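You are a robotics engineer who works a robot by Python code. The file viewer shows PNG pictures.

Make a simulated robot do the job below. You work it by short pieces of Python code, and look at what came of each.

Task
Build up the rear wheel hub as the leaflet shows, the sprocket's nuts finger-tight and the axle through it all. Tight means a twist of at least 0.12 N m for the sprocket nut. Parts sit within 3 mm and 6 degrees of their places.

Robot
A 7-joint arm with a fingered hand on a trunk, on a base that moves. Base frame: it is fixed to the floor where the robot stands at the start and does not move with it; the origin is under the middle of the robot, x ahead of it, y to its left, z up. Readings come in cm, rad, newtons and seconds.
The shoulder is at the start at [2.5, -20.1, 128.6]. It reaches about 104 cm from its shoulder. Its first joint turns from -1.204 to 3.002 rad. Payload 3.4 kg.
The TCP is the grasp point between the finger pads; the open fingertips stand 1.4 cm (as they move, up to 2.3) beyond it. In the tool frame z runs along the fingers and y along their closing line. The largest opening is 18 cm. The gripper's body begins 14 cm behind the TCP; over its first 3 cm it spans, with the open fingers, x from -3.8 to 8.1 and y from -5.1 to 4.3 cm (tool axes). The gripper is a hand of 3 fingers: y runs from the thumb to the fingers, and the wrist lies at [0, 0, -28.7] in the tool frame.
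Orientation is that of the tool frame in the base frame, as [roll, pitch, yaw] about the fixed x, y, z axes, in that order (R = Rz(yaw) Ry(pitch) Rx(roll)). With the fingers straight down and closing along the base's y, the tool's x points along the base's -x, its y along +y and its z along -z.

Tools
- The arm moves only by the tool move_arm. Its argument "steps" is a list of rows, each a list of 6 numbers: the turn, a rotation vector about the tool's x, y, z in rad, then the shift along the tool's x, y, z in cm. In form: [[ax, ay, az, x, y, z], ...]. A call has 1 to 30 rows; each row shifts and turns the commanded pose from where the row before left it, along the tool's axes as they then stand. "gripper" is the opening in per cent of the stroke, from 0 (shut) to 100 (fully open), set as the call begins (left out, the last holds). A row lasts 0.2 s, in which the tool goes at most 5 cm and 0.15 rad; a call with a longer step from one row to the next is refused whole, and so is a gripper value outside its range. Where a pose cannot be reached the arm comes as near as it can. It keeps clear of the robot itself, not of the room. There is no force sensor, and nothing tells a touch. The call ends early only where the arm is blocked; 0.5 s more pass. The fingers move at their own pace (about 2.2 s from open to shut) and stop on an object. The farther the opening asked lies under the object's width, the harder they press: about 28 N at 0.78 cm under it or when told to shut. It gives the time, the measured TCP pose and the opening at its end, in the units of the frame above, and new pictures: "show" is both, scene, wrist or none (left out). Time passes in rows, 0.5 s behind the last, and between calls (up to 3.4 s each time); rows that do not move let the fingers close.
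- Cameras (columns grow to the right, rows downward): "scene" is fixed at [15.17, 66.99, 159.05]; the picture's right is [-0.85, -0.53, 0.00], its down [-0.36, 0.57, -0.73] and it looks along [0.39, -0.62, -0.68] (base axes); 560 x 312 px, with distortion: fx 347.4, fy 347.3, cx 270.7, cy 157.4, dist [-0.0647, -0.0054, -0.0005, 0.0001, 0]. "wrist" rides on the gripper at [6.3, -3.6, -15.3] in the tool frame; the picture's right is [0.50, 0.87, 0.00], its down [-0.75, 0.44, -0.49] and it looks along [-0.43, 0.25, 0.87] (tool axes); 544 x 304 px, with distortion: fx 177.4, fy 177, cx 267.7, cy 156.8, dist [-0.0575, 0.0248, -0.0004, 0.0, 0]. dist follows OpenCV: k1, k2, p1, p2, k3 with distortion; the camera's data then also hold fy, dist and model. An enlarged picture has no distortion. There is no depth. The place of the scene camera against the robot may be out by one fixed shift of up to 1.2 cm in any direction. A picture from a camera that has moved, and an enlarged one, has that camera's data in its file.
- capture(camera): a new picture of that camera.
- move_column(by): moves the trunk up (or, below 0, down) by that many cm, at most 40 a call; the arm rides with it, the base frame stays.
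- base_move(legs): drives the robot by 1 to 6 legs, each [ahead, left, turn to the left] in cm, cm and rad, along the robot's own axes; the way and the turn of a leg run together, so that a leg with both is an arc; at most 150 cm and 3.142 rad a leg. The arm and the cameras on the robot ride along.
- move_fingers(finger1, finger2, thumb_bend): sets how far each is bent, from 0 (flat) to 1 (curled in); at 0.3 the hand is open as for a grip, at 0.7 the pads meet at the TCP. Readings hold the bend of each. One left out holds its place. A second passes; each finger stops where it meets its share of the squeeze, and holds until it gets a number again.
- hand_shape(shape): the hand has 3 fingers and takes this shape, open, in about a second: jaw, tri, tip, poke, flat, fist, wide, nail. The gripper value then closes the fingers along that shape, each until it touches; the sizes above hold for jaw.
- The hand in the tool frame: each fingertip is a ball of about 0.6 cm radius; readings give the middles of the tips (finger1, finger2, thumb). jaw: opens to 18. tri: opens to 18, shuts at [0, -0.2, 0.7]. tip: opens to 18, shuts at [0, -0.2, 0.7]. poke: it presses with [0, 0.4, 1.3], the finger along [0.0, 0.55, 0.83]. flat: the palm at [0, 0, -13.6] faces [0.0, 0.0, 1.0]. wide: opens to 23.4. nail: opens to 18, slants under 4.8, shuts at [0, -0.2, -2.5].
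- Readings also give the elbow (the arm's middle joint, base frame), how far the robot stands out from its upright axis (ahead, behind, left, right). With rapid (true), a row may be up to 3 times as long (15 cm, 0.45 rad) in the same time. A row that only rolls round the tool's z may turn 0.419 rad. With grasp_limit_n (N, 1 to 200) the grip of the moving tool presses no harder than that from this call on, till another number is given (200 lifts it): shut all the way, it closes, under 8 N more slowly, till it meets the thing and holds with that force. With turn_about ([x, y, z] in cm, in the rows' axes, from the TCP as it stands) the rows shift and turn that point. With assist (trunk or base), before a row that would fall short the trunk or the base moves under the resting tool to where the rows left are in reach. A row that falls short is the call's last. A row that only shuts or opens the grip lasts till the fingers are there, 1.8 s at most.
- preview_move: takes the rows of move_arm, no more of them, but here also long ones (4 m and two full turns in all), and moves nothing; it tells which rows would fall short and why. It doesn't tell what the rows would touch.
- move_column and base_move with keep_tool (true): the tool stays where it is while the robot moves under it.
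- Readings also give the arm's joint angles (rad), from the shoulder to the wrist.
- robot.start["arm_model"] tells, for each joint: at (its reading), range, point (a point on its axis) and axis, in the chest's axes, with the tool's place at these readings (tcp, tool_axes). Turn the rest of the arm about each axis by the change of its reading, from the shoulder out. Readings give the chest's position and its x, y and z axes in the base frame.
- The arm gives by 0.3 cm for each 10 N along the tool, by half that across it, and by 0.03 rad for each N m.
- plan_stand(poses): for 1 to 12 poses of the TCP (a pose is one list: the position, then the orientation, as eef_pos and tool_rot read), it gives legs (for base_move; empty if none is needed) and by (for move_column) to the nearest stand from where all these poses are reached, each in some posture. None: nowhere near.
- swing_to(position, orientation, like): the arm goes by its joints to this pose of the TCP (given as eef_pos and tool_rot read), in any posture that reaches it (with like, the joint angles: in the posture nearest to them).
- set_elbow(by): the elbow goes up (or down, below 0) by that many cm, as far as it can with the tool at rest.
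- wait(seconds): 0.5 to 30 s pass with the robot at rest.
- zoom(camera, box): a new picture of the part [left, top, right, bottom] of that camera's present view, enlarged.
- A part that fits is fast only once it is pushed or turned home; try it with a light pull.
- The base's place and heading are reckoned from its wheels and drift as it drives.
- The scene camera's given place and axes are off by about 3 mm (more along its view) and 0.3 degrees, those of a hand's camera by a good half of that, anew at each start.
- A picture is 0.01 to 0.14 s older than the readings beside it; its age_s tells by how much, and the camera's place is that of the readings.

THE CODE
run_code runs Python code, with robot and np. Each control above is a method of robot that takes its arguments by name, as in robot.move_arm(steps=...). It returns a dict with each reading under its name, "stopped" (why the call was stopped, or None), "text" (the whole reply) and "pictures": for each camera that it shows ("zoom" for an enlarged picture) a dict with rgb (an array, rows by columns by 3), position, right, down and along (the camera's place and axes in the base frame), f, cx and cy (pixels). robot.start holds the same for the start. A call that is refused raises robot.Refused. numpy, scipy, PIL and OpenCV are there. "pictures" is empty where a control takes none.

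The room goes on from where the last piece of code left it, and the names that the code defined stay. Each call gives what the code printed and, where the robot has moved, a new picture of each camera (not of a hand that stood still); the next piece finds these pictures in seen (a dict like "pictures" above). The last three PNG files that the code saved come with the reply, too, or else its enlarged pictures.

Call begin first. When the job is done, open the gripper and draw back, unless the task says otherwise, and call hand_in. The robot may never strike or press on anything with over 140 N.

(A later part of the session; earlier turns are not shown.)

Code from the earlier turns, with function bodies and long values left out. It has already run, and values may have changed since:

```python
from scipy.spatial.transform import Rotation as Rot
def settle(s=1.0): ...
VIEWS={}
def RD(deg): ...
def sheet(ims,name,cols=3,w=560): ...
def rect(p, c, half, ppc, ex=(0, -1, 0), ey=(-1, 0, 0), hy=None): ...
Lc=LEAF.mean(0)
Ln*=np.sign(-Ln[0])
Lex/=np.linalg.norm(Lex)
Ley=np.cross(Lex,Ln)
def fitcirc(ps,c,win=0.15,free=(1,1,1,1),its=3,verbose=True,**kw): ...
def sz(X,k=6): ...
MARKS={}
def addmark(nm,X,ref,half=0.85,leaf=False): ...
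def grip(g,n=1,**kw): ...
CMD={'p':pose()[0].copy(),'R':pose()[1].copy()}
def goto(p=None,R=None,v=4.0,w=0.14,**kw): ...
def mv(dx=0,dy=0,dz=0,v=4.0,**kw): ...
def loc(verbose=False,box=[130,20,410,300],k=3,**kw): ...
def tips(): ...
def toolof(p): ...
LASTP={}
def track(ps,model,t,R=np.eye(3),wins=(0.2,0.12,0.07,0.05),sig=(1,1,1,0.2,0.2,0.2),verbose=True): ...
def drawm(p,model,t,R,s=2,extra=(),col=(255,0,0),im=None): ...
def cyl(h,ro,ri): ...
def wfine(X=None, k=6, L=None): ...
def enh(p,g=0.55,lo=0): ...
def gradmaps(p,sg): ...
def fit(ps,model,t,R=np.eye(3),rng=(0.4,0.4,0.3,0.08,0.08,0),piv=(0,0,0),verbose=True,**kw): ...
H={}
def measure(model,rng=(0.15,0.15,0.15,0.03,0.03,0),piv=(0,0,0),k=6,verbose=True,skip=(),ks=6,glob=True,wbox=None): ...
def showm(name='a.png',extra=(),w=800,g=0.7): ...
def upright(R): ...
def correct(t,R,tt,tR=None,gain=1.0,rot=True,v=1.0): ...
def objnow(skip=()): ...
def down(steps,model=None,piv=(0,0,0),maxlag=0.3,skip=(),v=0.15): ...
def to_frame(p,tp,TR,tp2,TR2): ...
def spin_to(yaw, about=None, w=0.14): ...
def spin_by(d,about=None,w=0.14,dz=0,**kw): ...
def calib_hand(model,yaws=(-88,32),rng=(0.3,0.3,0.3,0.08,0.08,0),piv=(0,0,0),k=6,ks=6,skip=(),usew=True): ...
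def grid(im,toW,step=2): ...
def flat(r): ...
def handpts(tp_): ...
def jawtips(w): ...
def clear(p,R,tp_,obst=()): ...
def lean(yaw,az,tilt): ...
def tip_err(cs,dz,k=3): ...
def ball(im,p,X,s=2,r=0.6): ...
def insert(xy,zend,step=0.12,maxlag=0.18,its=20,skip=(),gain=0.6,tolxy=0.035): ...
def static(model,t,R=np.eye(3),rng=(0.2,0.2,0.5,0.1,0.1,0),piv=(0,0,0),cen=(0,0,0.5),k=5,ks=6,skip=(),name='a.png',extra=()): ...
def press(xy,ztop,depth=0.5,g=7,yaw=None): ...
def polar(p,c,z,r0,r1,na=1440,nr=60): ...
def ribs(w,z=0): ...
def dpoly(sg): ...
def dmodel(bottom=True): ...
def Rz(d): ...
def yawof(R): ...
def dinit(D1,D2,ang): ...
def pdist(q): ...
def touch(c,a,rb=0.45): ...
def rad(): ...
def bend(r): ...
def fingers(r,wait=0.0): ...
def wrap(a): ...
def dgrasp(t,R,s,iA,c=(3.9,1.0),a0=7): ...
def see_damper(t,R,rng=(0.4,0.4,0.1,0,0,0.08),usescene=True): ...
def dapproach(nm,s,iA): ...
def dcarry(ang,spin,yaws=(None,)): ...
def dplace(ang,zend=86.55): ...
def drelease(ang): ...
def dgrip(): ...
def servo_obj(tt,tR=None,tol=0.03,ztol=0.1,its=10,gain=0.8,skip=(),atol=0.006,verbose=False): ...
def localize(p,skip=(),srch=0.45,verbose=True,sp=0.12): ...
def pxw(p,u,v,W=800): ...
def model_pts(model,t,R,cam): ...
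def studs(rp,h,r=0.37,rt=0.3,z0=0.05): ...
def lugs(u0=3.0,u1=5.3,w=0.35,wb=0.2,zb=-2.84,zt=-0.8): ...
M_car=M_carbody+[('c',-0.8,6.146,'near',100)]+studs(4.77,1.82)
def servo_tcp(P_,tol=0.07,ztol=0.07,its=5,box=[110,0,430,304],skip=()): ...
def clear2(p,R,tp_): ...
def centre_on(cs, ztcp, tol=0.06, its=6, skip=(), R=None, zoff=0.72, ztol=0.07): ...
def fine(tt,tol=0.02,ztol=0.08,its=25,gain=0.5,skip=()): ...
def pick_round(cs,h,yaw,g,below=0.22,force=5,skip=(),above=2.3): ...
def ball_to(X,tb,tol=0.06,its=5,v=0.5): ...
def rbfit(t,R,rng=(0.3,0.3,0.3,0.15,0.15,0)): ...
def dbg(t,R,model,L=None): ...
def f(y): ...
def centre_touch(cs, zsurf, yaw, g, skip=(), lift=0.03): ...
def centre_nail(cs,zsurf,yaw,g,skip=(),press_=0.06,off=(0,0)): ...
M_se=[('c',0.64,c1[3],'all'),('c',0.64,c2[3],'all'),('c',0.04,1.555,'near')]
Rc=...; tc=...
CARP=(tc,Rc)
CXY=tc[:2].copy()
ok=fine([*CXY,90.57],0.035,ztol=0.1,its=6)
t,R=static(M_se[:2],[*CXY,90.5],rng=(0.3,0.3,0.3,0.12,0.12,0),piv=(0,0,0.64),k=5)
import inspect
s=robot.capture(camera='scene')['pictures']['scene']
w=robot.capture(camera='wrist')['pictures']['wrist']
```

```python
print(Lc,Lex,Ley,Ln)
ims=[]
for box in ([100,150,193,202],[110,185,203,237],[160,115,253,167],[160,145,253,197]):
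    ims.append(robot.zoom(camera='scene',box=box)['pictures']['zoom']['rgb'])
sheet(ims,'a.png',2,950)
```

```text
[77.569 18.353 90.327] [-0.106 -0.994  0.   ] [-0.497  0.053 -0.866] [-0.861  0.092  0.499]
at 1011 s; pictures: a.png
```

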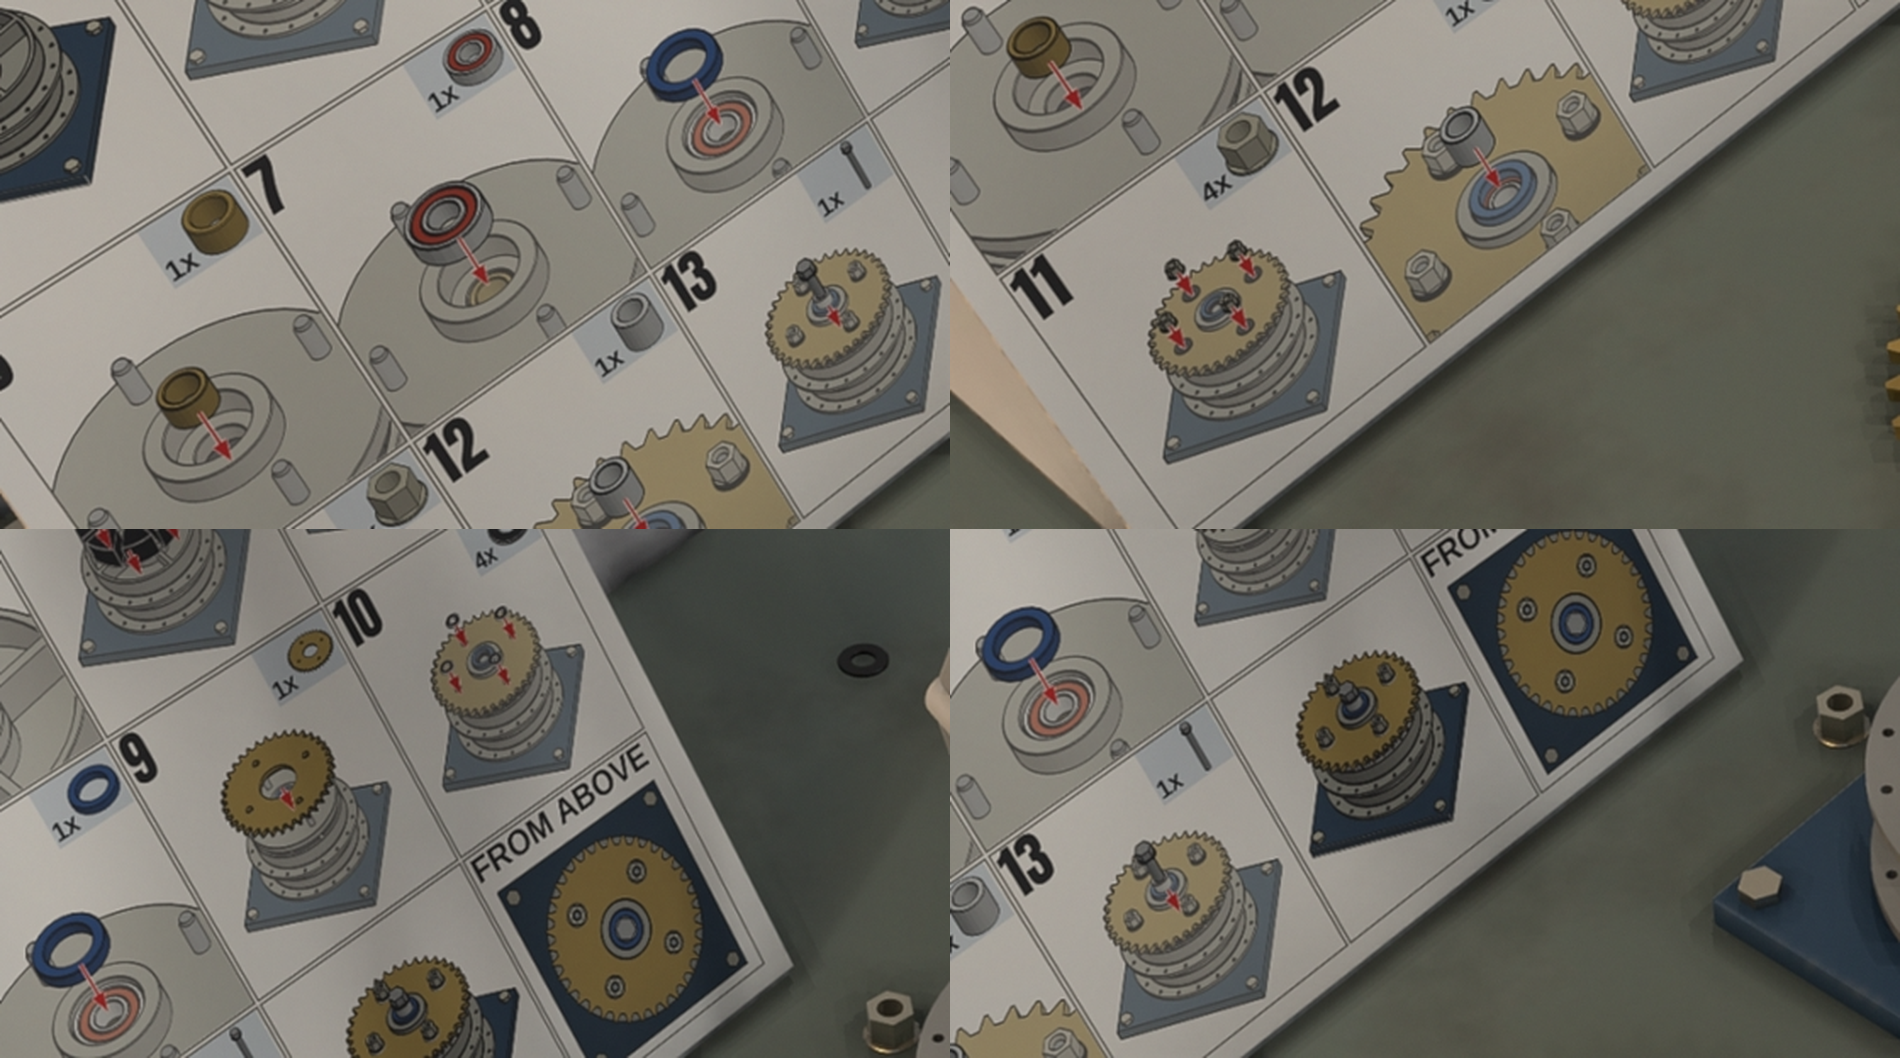

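```python
grip(9,grasp_limit_n=15);settle(0.8);print(rad())
press(CXY,91.14,0.3,g=9)
mv(dz=2.0,v=1.5);grip(23);settle(0.8)
print(M_se)
t,R=static(M_se,[54.70,3.46,90.49],rng=(0.15,0.15,0.15,0.05,0.05,0),k=6)
```

```text
[1.44 1.47 1.5 ]
press: tcp [54.758  3.62  92.527] tips end 91.19725915521725 lag 0.3572591552172497 [0.71 0.72 0.61]
[('c', 0.64, np.float64(1.5813484928288077), 'all'), ('c', 0.64, np.float64(1.0341539283892731), 'all'), ('c', 0.04, 1.555, 'near')]
track t [54.717  3.492 90.465] axis [-0.004  0.001  1.   ] tilt 0.2 yaw 0.0 [(142, 130), (133, 94)]
at 1022 s; pictures: scene, wrist, a.png
```

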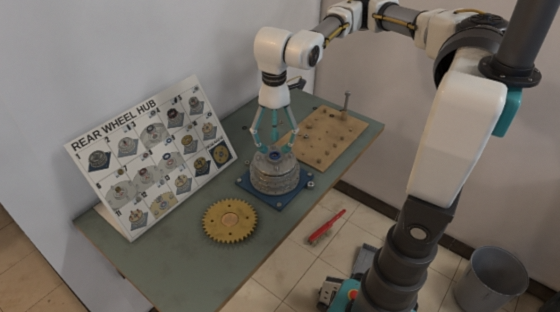

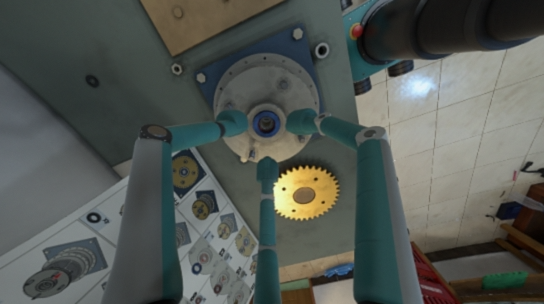

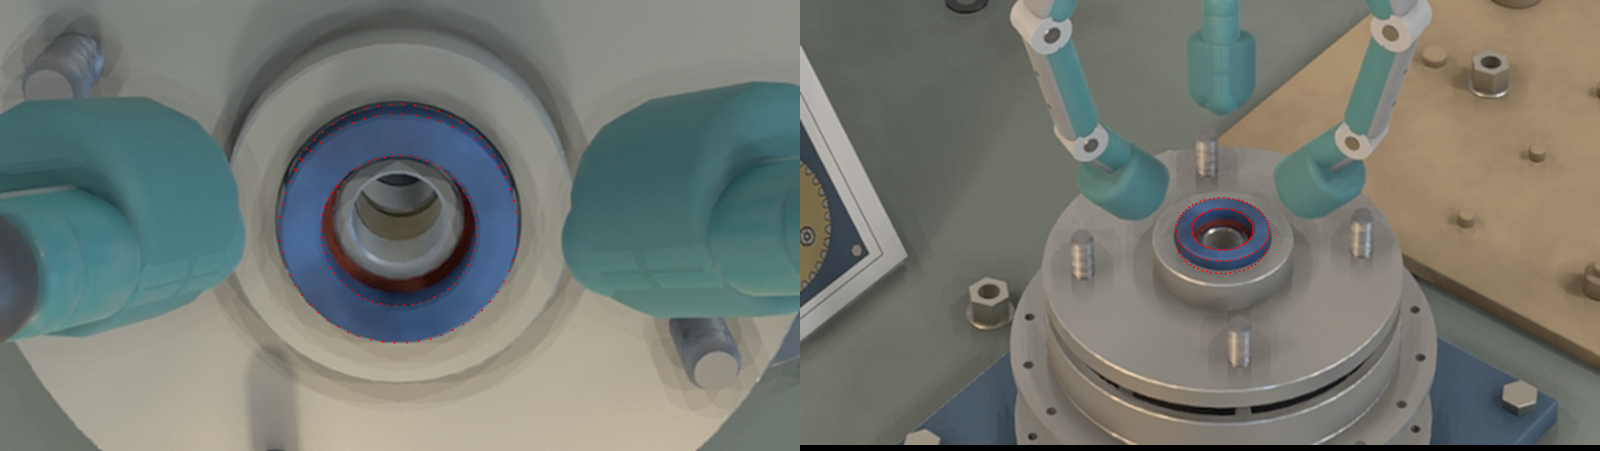

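```python
mv(dz=3,v=2);grip(80);settle(1.5)
t,R=static(M_car,CARP[0],CARP[1],rng=(0.1,0.1,0.08,0.01,0.01,0.03),k=3,ks=6,cen=(0,0,0.5))
CARP2=(t,R);VIEWS['c4']=LASTP['w'];VIEWS['c4s']=LASTP['s']
print(CARP[0],np.degrees(np.arctan2(CARP[1][1,0],CARP[1][0,0])))
print(rad(),CMD['p'])
```

```text
track t [54.716  3.469 89.499] axis [-0.002  0.     1.   ] tilt 0.1 yaw -6.6 [(462, 294), (438, 179)]
[54.723  3.473 89.519] -6.399558798490447
[7.83 7.76 7.76] [54.863  3.957 98.549]
at 1026 s; pictures: scene, wrist, a.png
```

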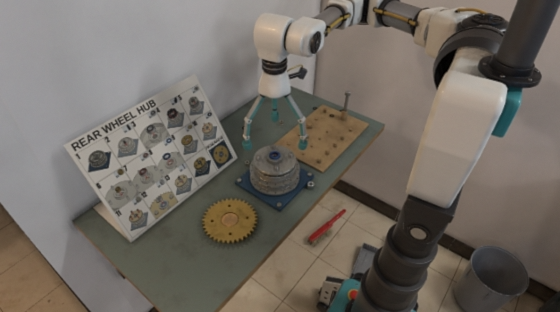

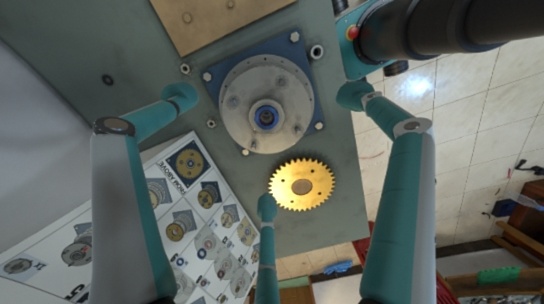

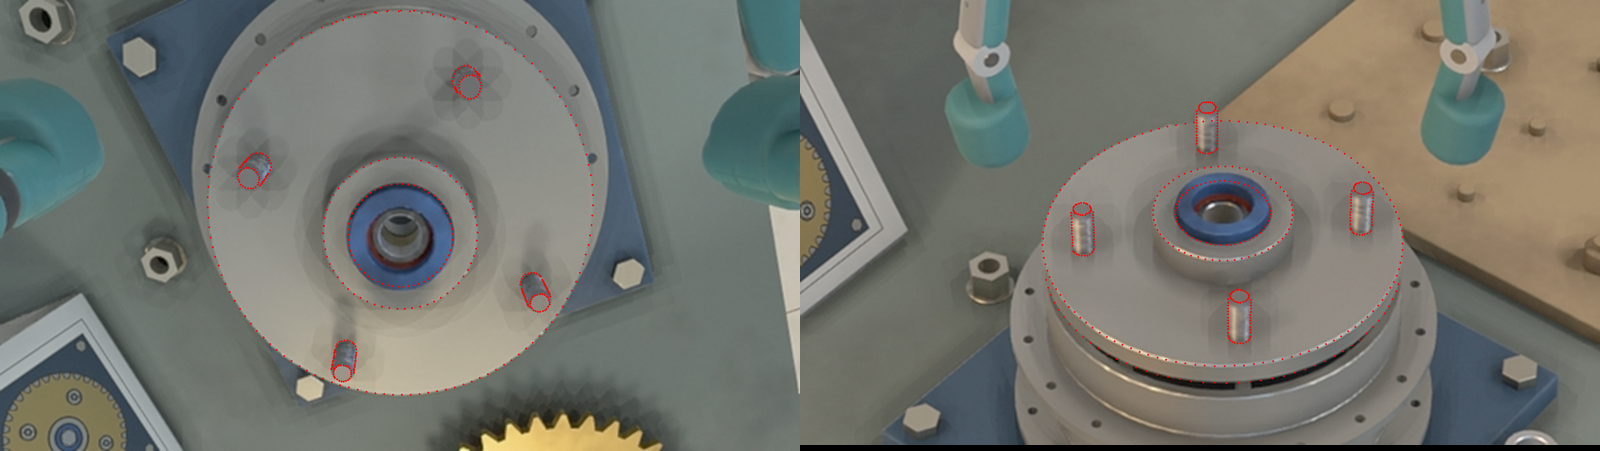

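```python
goto([56.47,23.73,98.5],RD(32),gripper=100,v=4);goto([56.47,23.73,88.5],v=3);settle(1)
L=loc(True);w=wfine((56.47,23.73,82.19),3,L=L);s=sz((56.47,23.73,82),5)
VIEWS['sp_w']=w;VIEWS['sp_s']=s
im,toW=rect(w,(56.47,23.73,82.19),9,50);im2,_=rect(s,(56.47,23.73,82.19),9,50)
sheet([grid(im,toW),grid(im2,toW)],'a.png',2,900)
print(rad(),tips())
```

```text
loc n=13 (b1,sh1,sh2,sh3,sh4) med 0.15 px d [ 0.066 -0.175  0.085] [ 0.195 -0.591 -0.319]
[9.69 9.62 9.65] [[ 8.39  4.85  0.81]
 [-8.32  4.82  0.75]
 [ 0.04 -9.65  0.84]]
at 1030 s; pictures: scene, wrist, a.png
```

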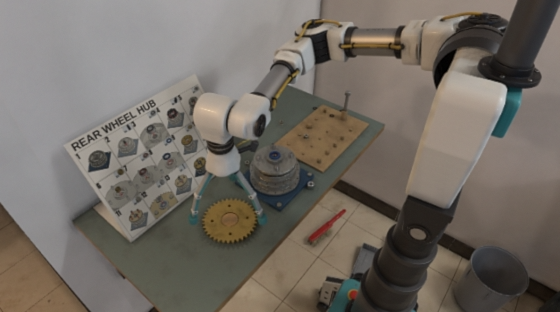

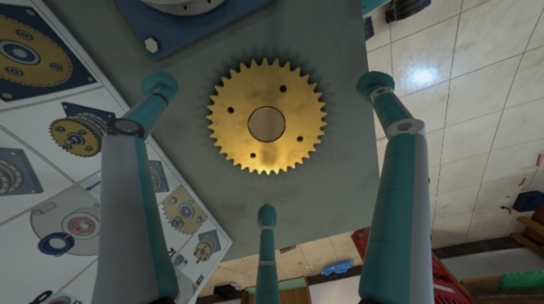

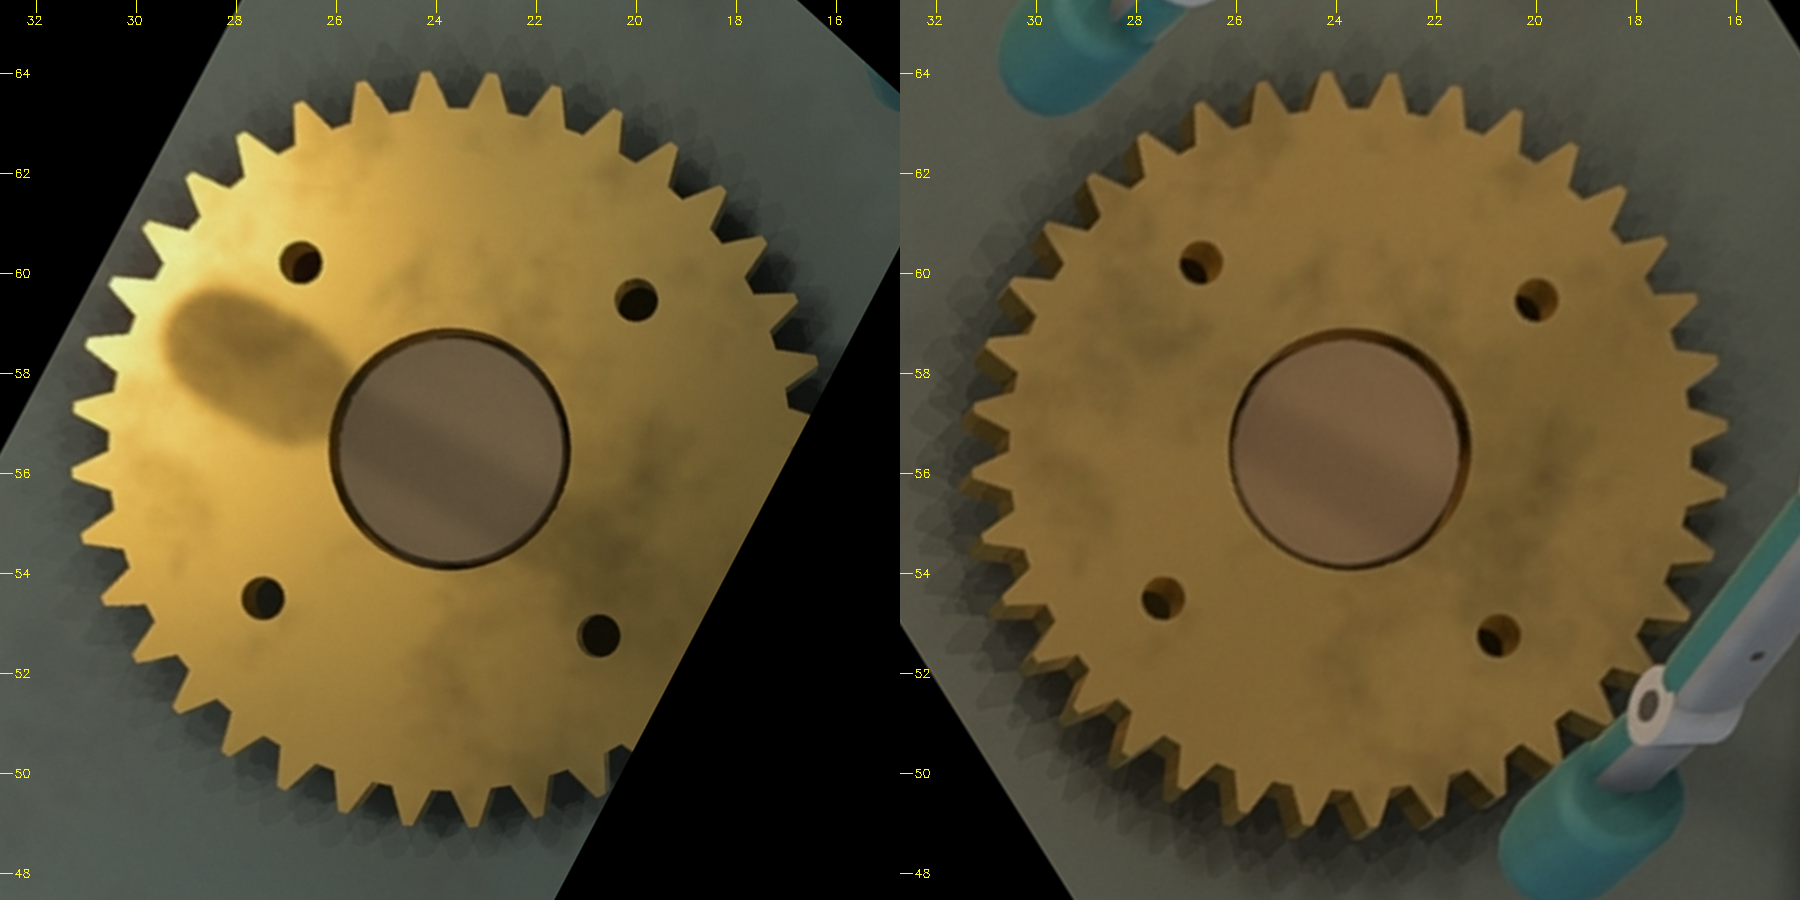

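```python
w,s=VIEWS['sp_w'],VIEWS['sp_s']
cc=fitcirc([w,s],[56.47,23.73,82.19,2.42],0.06)
hs=[fitcirc([w,s],[x_,y_,82.19,0.43],0.08) for x_,y_ in [(59.461,19.983),(52.748,20.793),(53.488,27.468),(60.194,26.673)]]
hs=np.array(hs);c0=hs[:,:2].mean(0);print(c0,np.hypot(*(hs[:,:2]-c0).T),np.degrees(np.arctan2(*(hs[:,:2]-c0).T[::-1]))%90)
def spro(h=0.6,rp=4.77,rh=0.43,ri=2.42,rt=7.56,rr=6.85,teeth=True):
    m=[('c',h,ri,'all',80)]+[('o',(rp*np.cos(a),rp*np.sin(a),0),[('c',h,rh,'all',32)]) for a in np.radians([45,135,225,315])]
    if teeth:
        for k in range(36):
            a=np.radians(10*k)
            for sg in (-1,1):
                p0=np.array([rr*np.cos(a+sg*0.40/rr),rr*np.sin(a+sg*0.40/rr),h]);p1=np.array([rt*np.cos(a+sg*0.10/rt),rt*np.sin(a+sg*0.10/rt),h])
                m.append(('l',p0+0.15*(p1-p0),p0+0.85*(p1-p0)))
    return m
M_sp=spro()
t,R=track([w,s],M_sp,[c0[0],c0[1],81.59],Rz(np.radians(-6.7)) if False else Rot.from_rotvec([0,0,np.radians(-6.7)]).as_matrix(),wins=(0.1,0.06,0.04))
sheet([drawm(enh(p,0.8),M_sp,t,R,extra=[(t[0],t[1],t[2],7.56)]) for p in (w,s)],'a.png',1,1400)
SP0=(t,R)
```

```text
circle [56.481 23.735 82.18   2.425] n 144 inl 142 med 0.004
circle [59.462 20.001 82.2    0.426] n 144 inl 144 med 0.004
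circle [52.75  20.754 82.198  0.427] n 143 inl 142 med 0.004
circle [53.499 27.464 82.198  0.427] n 144 inl 144 med 0.002
circle [60.211 26.708 82.198  0.425] n 144 inl 144 med 0.002
[56.481 23.732] [4.775 4.773 4.777 4.772] [38.631 38.598 38.619 38.582]
track t [56.481 23.732 81.595] axis [0.    0.001 1.   ] tilt 0.0 yaw -6.4 [(442, 439), (496, 471)]
at 1030 s; pictures: a.png
```

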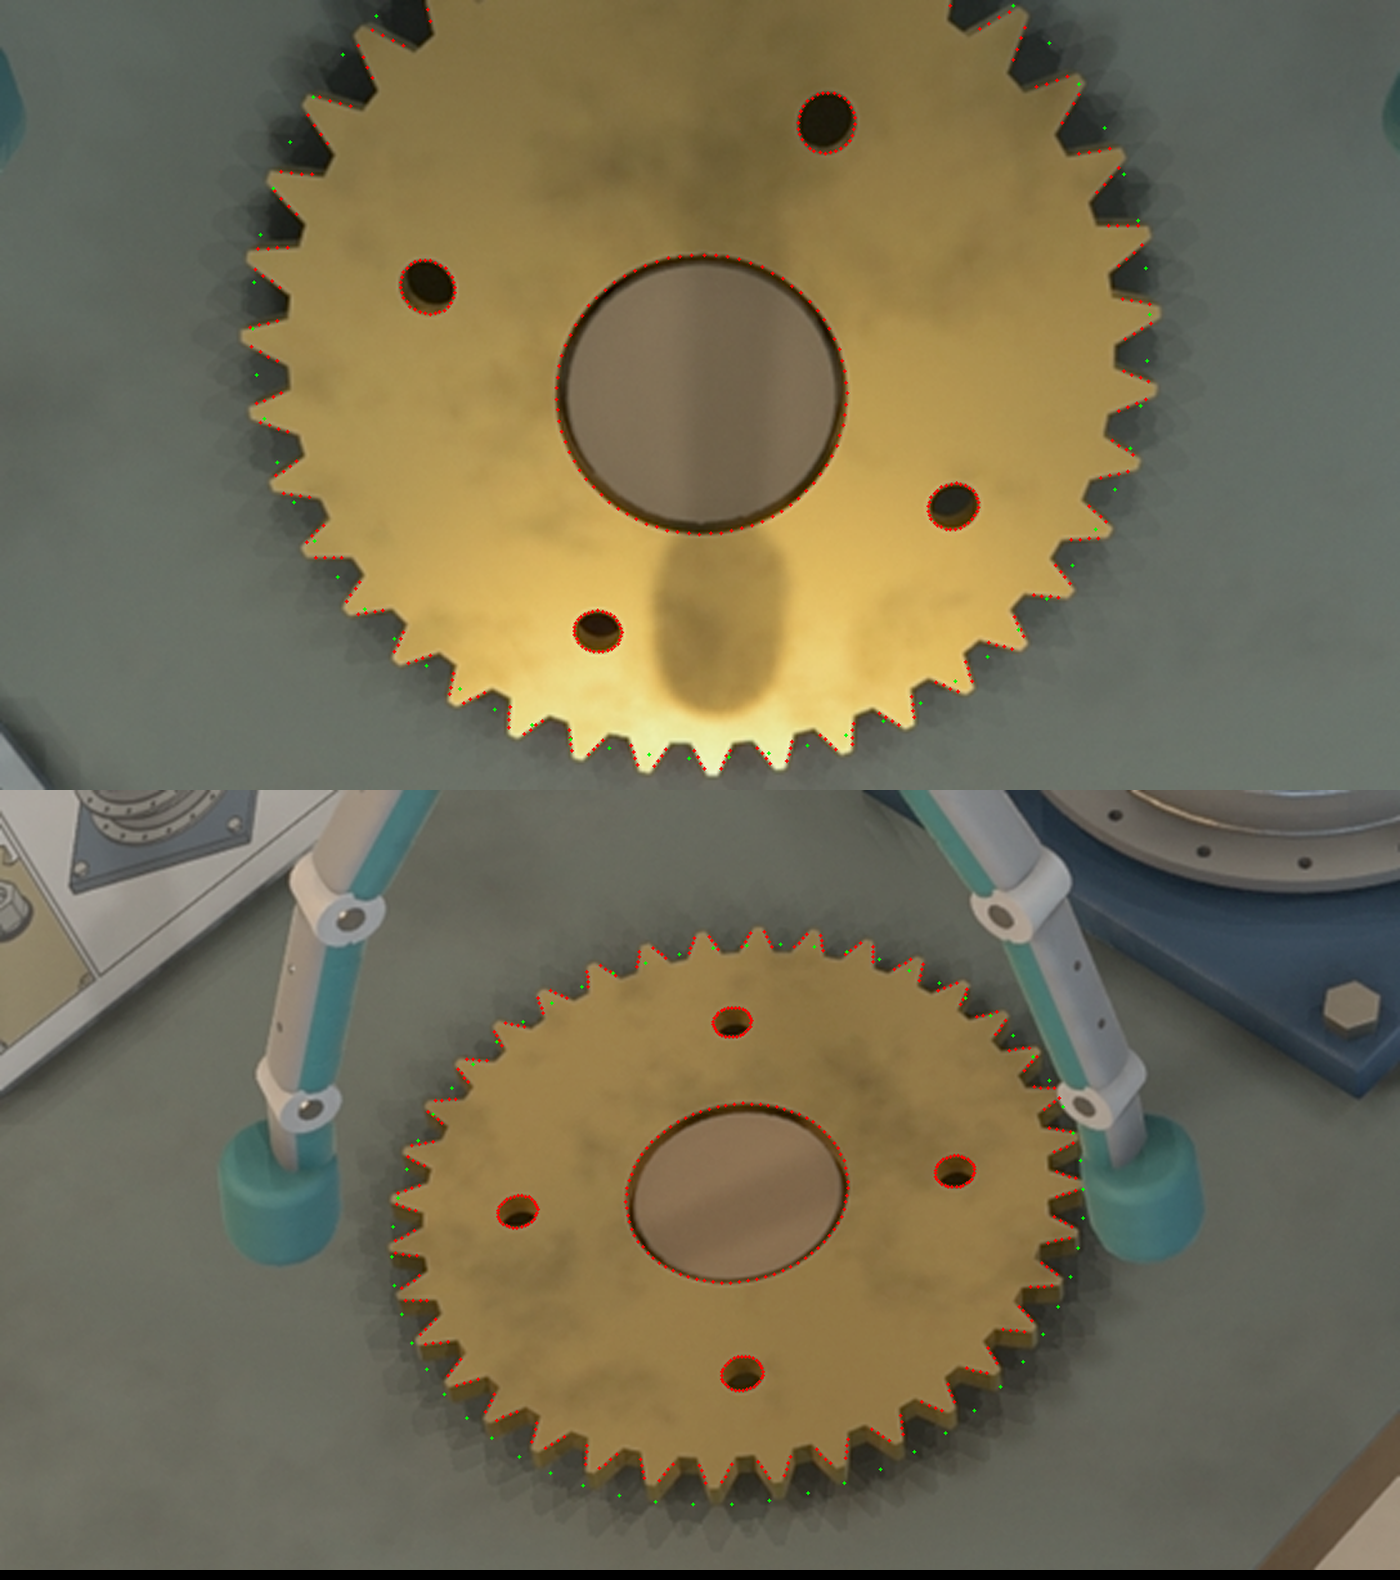

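```python
M_sp=spro(h=0.5);SP0=(np.array([56.481,23.732,81.695]),SP0[1])
goto([56.48,23.73,85.0],RD(28.6),v=2);L=servo_tcp([56.481,23.732,85.0],0.1,0.15,3,box=[130,20,410,300])
mv(dz=-2.3,v=0.8);L=servo_tcp([56.481,23.732,82.68],0.05,0.05,7,box=[130,20,410,300])
tp,TR=toolof(L);print('yaw',np.degrees(np.arctan2(-TR[1,0],-TR[0,0])));print(tips()@TR.T+tp)
grip(88,grasp_limit_n=8);settle(1.0);print(rad(),tips()[:,2])
sheet([sz((56.47,23.73,82),5),robot.zoom(camera='wrist',box=[130,50,410,230])['pictures']['zoom']],'a.png',2,900)
```

```text
servo_tcp 2 err [-0.057  0.025 -0.015] n 10 zaxis [-0.006 -0.004 -1.   ]
  servo_tcp 1 err [0.042 0.003 0.015] n 8 zaxis [-0.007 -0.005 -1.   ]
yaw 28.73621375371414
[[46.745 23.944 81.923]
 [61.411 31.952 81.837]
 [61.037 15.244 81.835]]
[8.48 8.58 8.6 ] [0.66 0.65 0.9 ]
at 1039 s; pictures: scene, wrist, a.png
```

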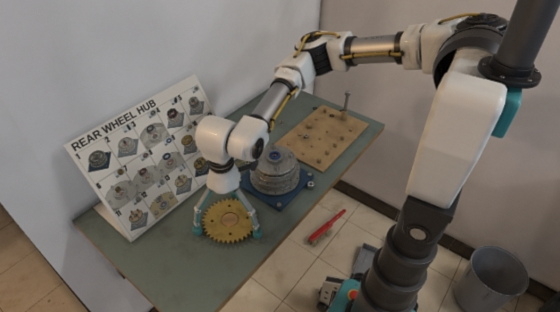

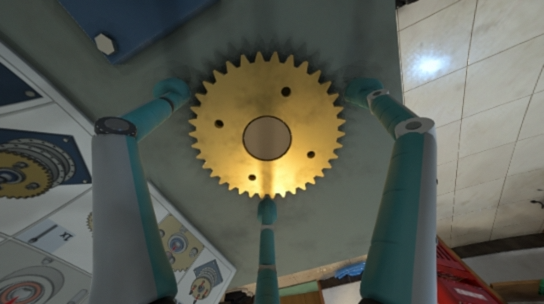

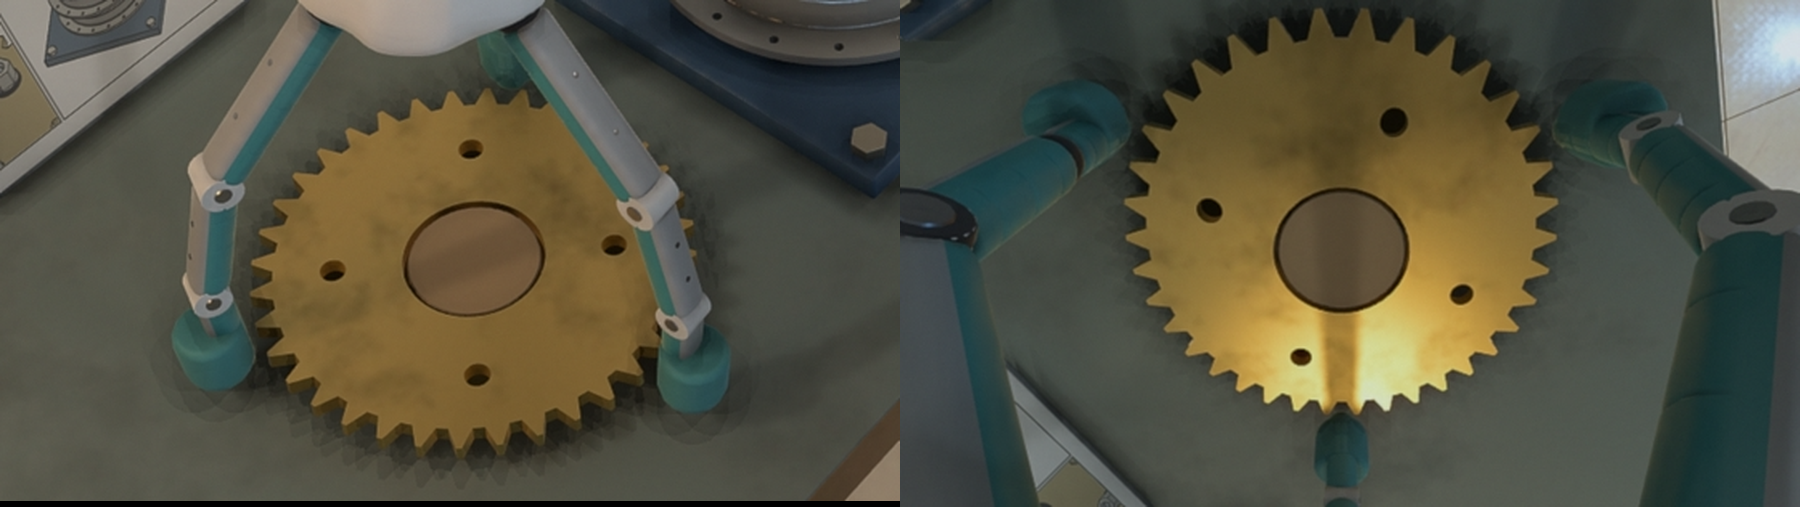

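```python
grip(0,grasp_limit_n=8);settle(1.5);print(rad(),tips()[:,2])
grip(0,grasp_limit_n=20);settle(1.0);print(rad(),tips()[:,2])
for k in ['sh1','sh2','sh3','sh4']: SAVED=globals().setdefault('OLDM',{});SAVED[k]=MARKS.pop(k)
L=loc(True,box=[60,0,430,304]);tp,TR=toolof(L)
H.update(t=TR.T@(SP0[0]-tp),R=TR.T@SP0[1],cen=(0,0,0.5))
t,R=measure(M_sp,rng=(0.15,0.15,0.15,0.02,0.02,0.03),k=3,ks=5)
mv(dz=0.5,v=0.3);settle(1.0)
t,R=measure(M_sp,rng=(0.15,0.15,0.4,0.04,0.04,0.03),k=3,ks=5);print(H['t'],rad(),tips()[:,2])
settle(3.0)
t,R=measure(M_sp,rng=(0.15,0.15,0.2,0.04,0.04,0.03),k=3,ks=5);print(H['t'],rad(),tips()[:,2])
showm(w=900)
```

```text
[7.63 7.81 7.79] [0.76 0.66 0.87]
[7.65 7.75 7.56] [0.74 0.81 0.72]
loc n=7 (b1) med 0.09 px d [ 0.113 -0.233  0.078] [-0.384  0.163  0.21 ]
track t [56.479 23.737 81.695] axis [0.    0.001 1.   ] tilt 0.0 yaw -6.5 [(355, 319), (427, 385)]
track t [56.551 23.766 81.949] axis [-0.003  0.005  1.   ] tilt 0.3 yaw -6.5 [(355, 283), (427, 358)]
[-0.038  0.085  1.015] [7.65 7.81 7.56] [0.74 0.82 0.72]
track t [56.549 23.765 81.938] axis [-0.003  0.005  1.   ] tilt 0.3 yaw -6.6 [(358, 291), (427, 362)]
[-0.038  0.083  1.018] [7.65 7.81 7.56] [0.74 0.82 0.72]
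at 1049 s; pictures: scene, wrist, a.png
```

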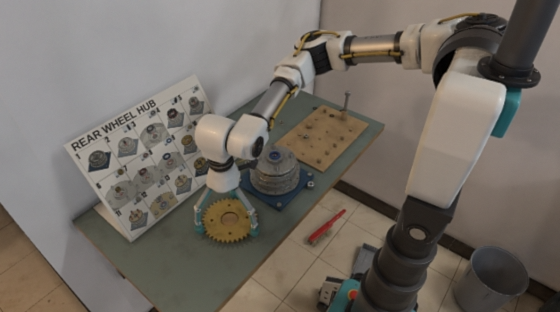

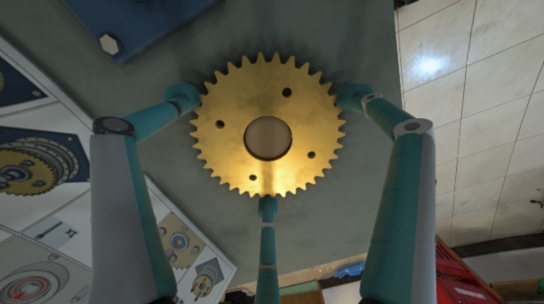

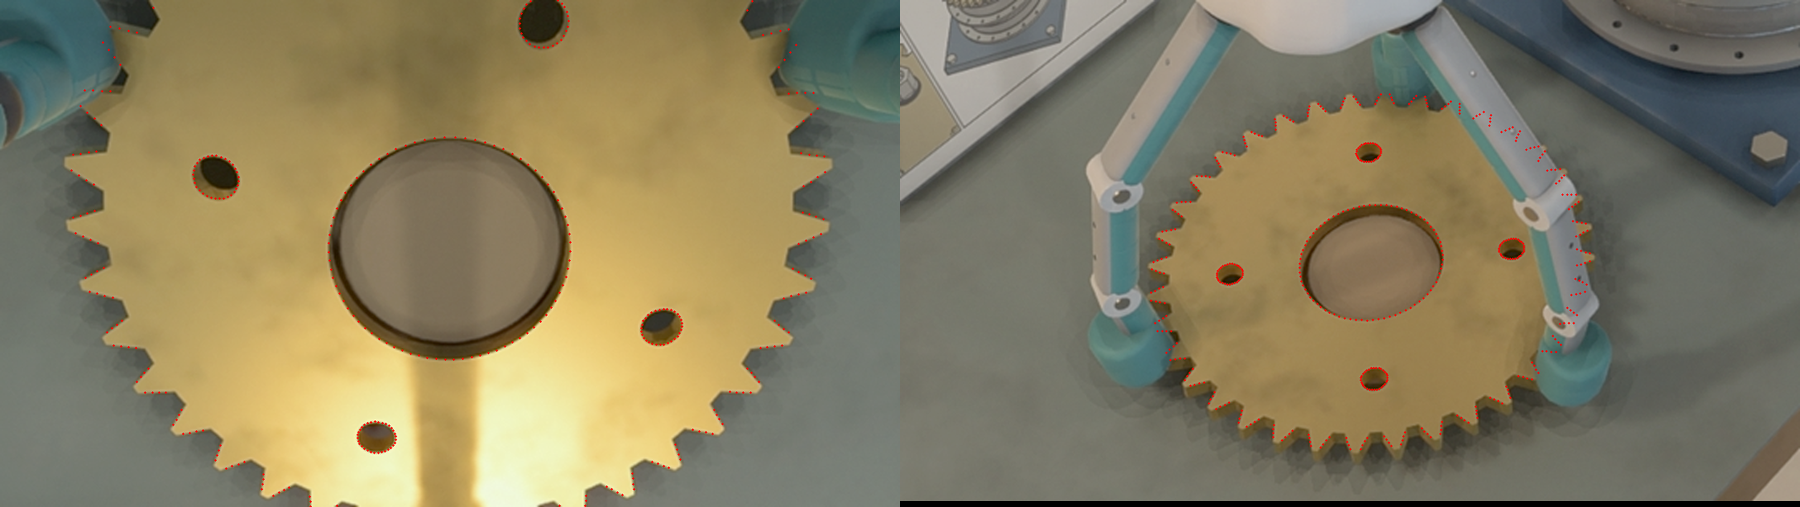

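```python
mv(dz=1.5,v=0.6);mv(dz=11.5,v=2.0);settle(0.5);print(rad(),CMD['p'])
goto([54.72,3.6,95.3],v=2.5);settle(1)
L=loc(True);L=loc(True,box=[60,0,480,304])
t,R=measure(M_sp,rng=(0.3,0.3,0.3,0.04,0.04,0.03),k=3,ks=5);print(H['t'],rad(),tips()[:,2])
showm(w=900)
```

```text
[7.65 7.81 7.56] [56.669 24.238 96.413]
loc n=32 (b2,collar,nut3) med 0.06 px d [0.079 0.015 0.1  ] [ 0.584 -0.104 -1.548]
loc n=34 (b2,collar,nut3,wA,peg3) med 0.07 px d [0.084 0.009 0.105] [ 0.969  0.393 -1.539]
track t [54.571  3.355 94.098] axis [0.    0.005 1.   ] tilt 0.3 yaw -6.8 [(353, 328), (404, 368)]
[-0.079  0.142  1.077] [7.69 7.81 7.48] [0.66 0.82 0.81]
at 1055 s; pictures: scene, wrist, a.png
```

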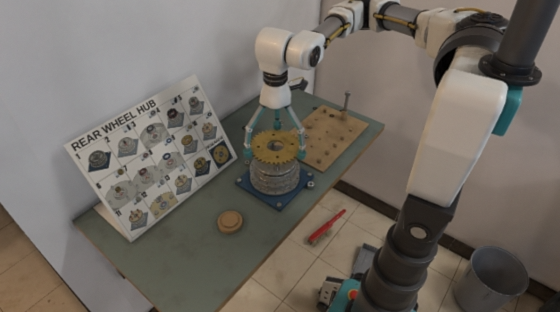

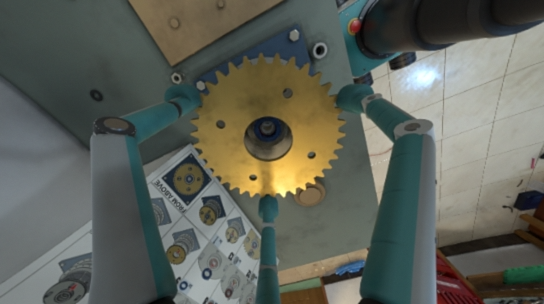

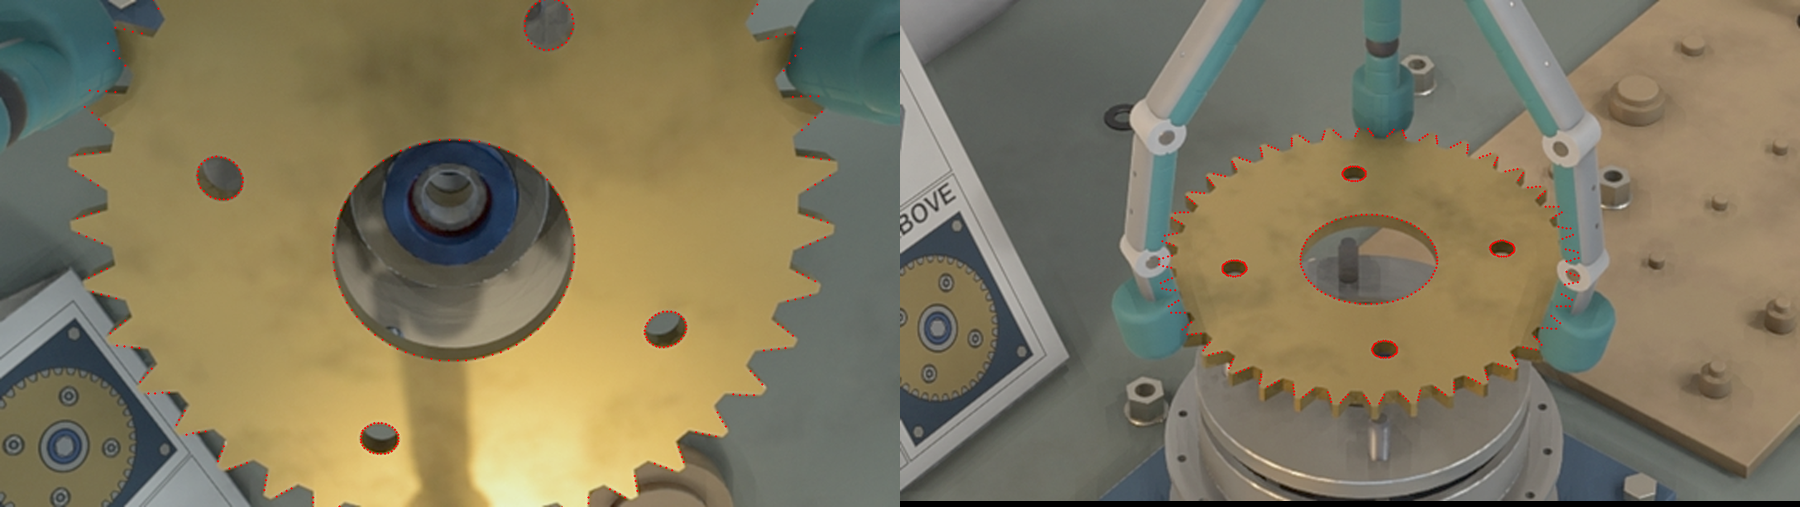

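```python
def Rzz(d): return Rot.from_rotvec([0,0,np.radians(d)]).as_matrix()
CXY=np.array([54.719,3.472]);CY=-6.5
t,R=objnow();correct(t,R,[*CXY,92.0],Rzz(CY),v=1.0);settle(0.6)
t,R=measure(M_sp,rng=(0.15,0.15,0.15,0.02,0.02,0.02),k=3,ks=5,glob=False)
servo_obj([*CXY,91.55],Rzz(CY),tol=0.025,ztol=0.06,atol=0.003)
t,R=measure(M_sp,rng=(0.15,0.15,0.15,0.02,0.02,0.02),k=3,ks=5,glob=False);print(H['t'])
STUD=[np.r_[CXY+4.774*np.array([np.cos(a),np.sin(a)])] for a in np.radians(CY+45+90*np.arange(4))]
ex=[(*s_,91.33,0.3) for s_ in STUD]+[(*CXY,90.68,2.37),(*CXY,91.11,1.58)]
showm(w=950,extra=ex)
```

```text
track t [54.74   3.398 92.096] axis [-0.004 -0.     1.   ] tilt 0.3 yaw -6.3 [(354, 330), (413, 370)]
  servo_obj 5 err [-0.003 -0.023  0.016] ang 0.005
track t [54.71   3.535 91.508] axis [-0.002  0.004  1.   ] tilt 0.2 yaw -6.4 [(356, 340), (413, 379)]
[-0.092  0.176  1.099]
at 1064 s; pictures: scene, wrist, a.png
```

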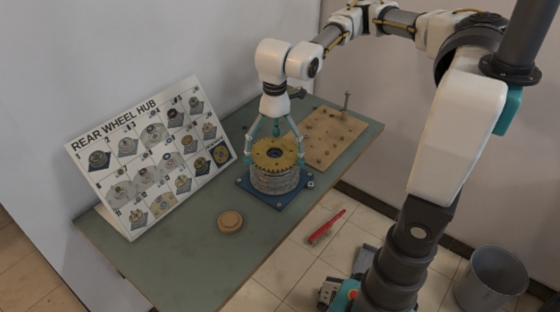

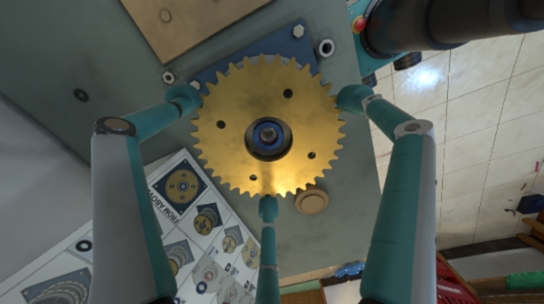

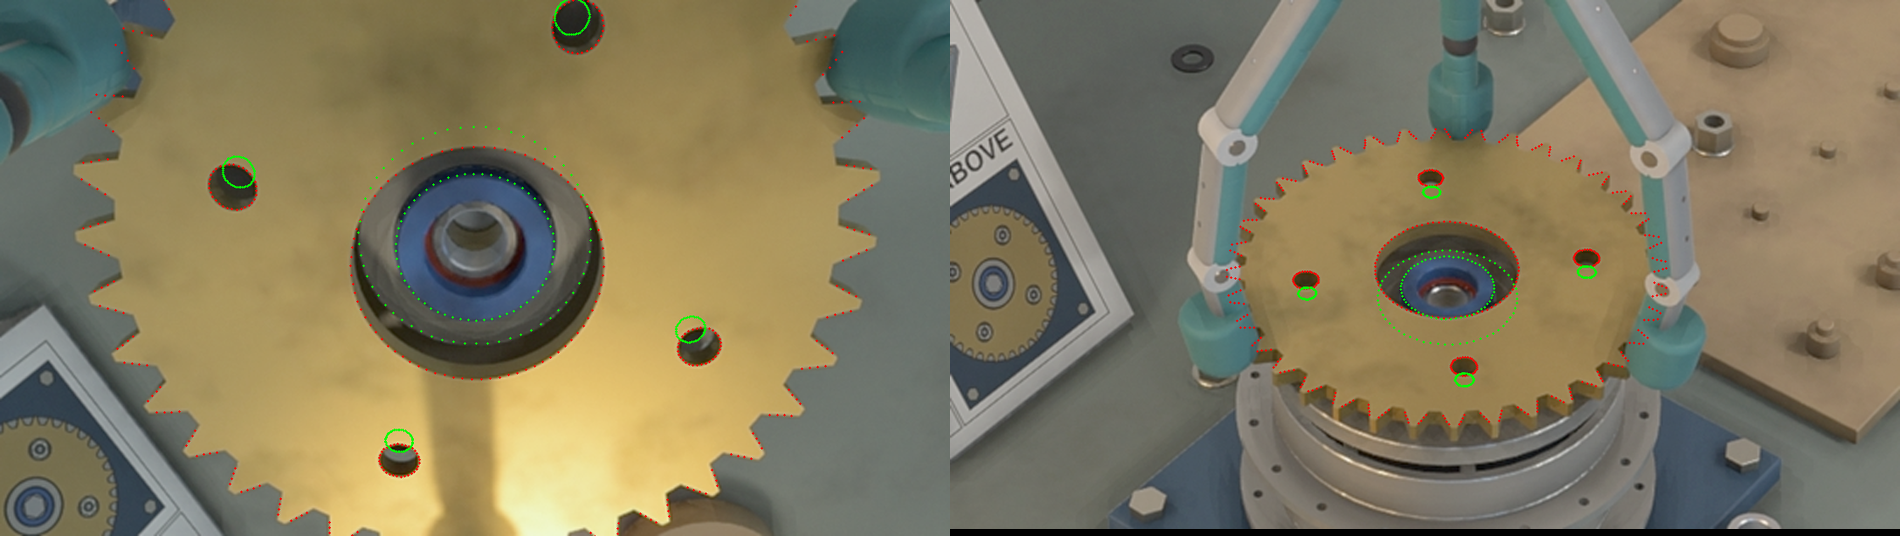

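```python
def ins_track(model,xy,yaw,zend,step=0.12,its=12,maxlag=0.2,tol=0.04,k=3,ks=5,gain=0.7,rng=(0.15,0.15,0.2,0.03,0.03,0.02),level=True):
    e0=None
    for i in range(its):
        t,R=measure(model,rng=rng,k=k,ks=ks,glob=False,verbose=False);tp=toolof(H['L'])[0]
        if e0 is None: e0=t[2]-CMD['p'][2]
        lag=t[2]-CMD['p'][2]-e0;e=np.array(xy)-t[:2];ya=np.degrees(np.arctan2(R[1,0],R[0,0]))
        print('  it',i,'obj',t,'exy',e,'ax',R[:2,2],'yaw %.2f lag %.2f'%(ya,lag),'Ht',H['t'])
        if t[2]<zend+0.03: return True
        if i==its-1: break
        dz=-min(step,t[2]-zend+0.03) if (lag<maxlag and np.linalg.norm(e)<tol*1.5 or 0.08<lag<maxlag) else 0
        dy=0 if yaw is None or abs(yaw-ya)<0.2 else 0.6*(yaw-ya)
        goto(CMD['p']+[gain*e[0],gain*e[1],dz],Rzz(dy)@CMD['R'],v=0.3);settle(0.5)
    return False
ins_track(M_sp,CXY,CY,90.9,its=10)
showm(w=950,extra=ex)
```

```text
it 0 obj [54.711  3.535 91.508] exy [ 0.008 -0.063] ax [-0.002  0.004] yaw -6.41 lag 0.00 Ht [-0.092  0.176  1.099]
  it 1 obj [54.676  3.448 91.492] exy [0.043 0.024] ax [-0.001  0.004] yaw -6.39 lag -0.02 Ht [-0.088  0.169  1.082]
  it 2 obj [54.724  3.417 91.37 ] exy [-0.005  0.055] ax [-0.001  0.003] yaw -6.05 lag -0.02 Ht [-0.062  0.185  1.095]
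  it 3 obj [54.749  3.427 91.269] exy [-0.03   0.045] ax [0.    0.003] yaw -6.89 lag 0.00 Ht [-0.087  0.193  1.093]
  it 4 obj [54.753  3.477 91.146] exy [-0.034 -0.005] ax [0.    0.002] yaw -6.71 lag -0.00 Ht [-0.075  0.188  1.089]
  it 5 obj [54.697  3.502 91.031] exy [ 0.022 -0.03 ] ax [-0.006 -0.003] yaw -6.17 lag 0.00 Ht [-0.069  0.19   1.099]
  it 6 obj [54.758  3.479 90.813] exy [-0.039 -0.007] ax [-0.006 -0.003] yaw -6.19 lag -0.10 Ht [-0.072  0.192  1.1  ]
at 1070 s; pictures: scene, wrist, a.png
```

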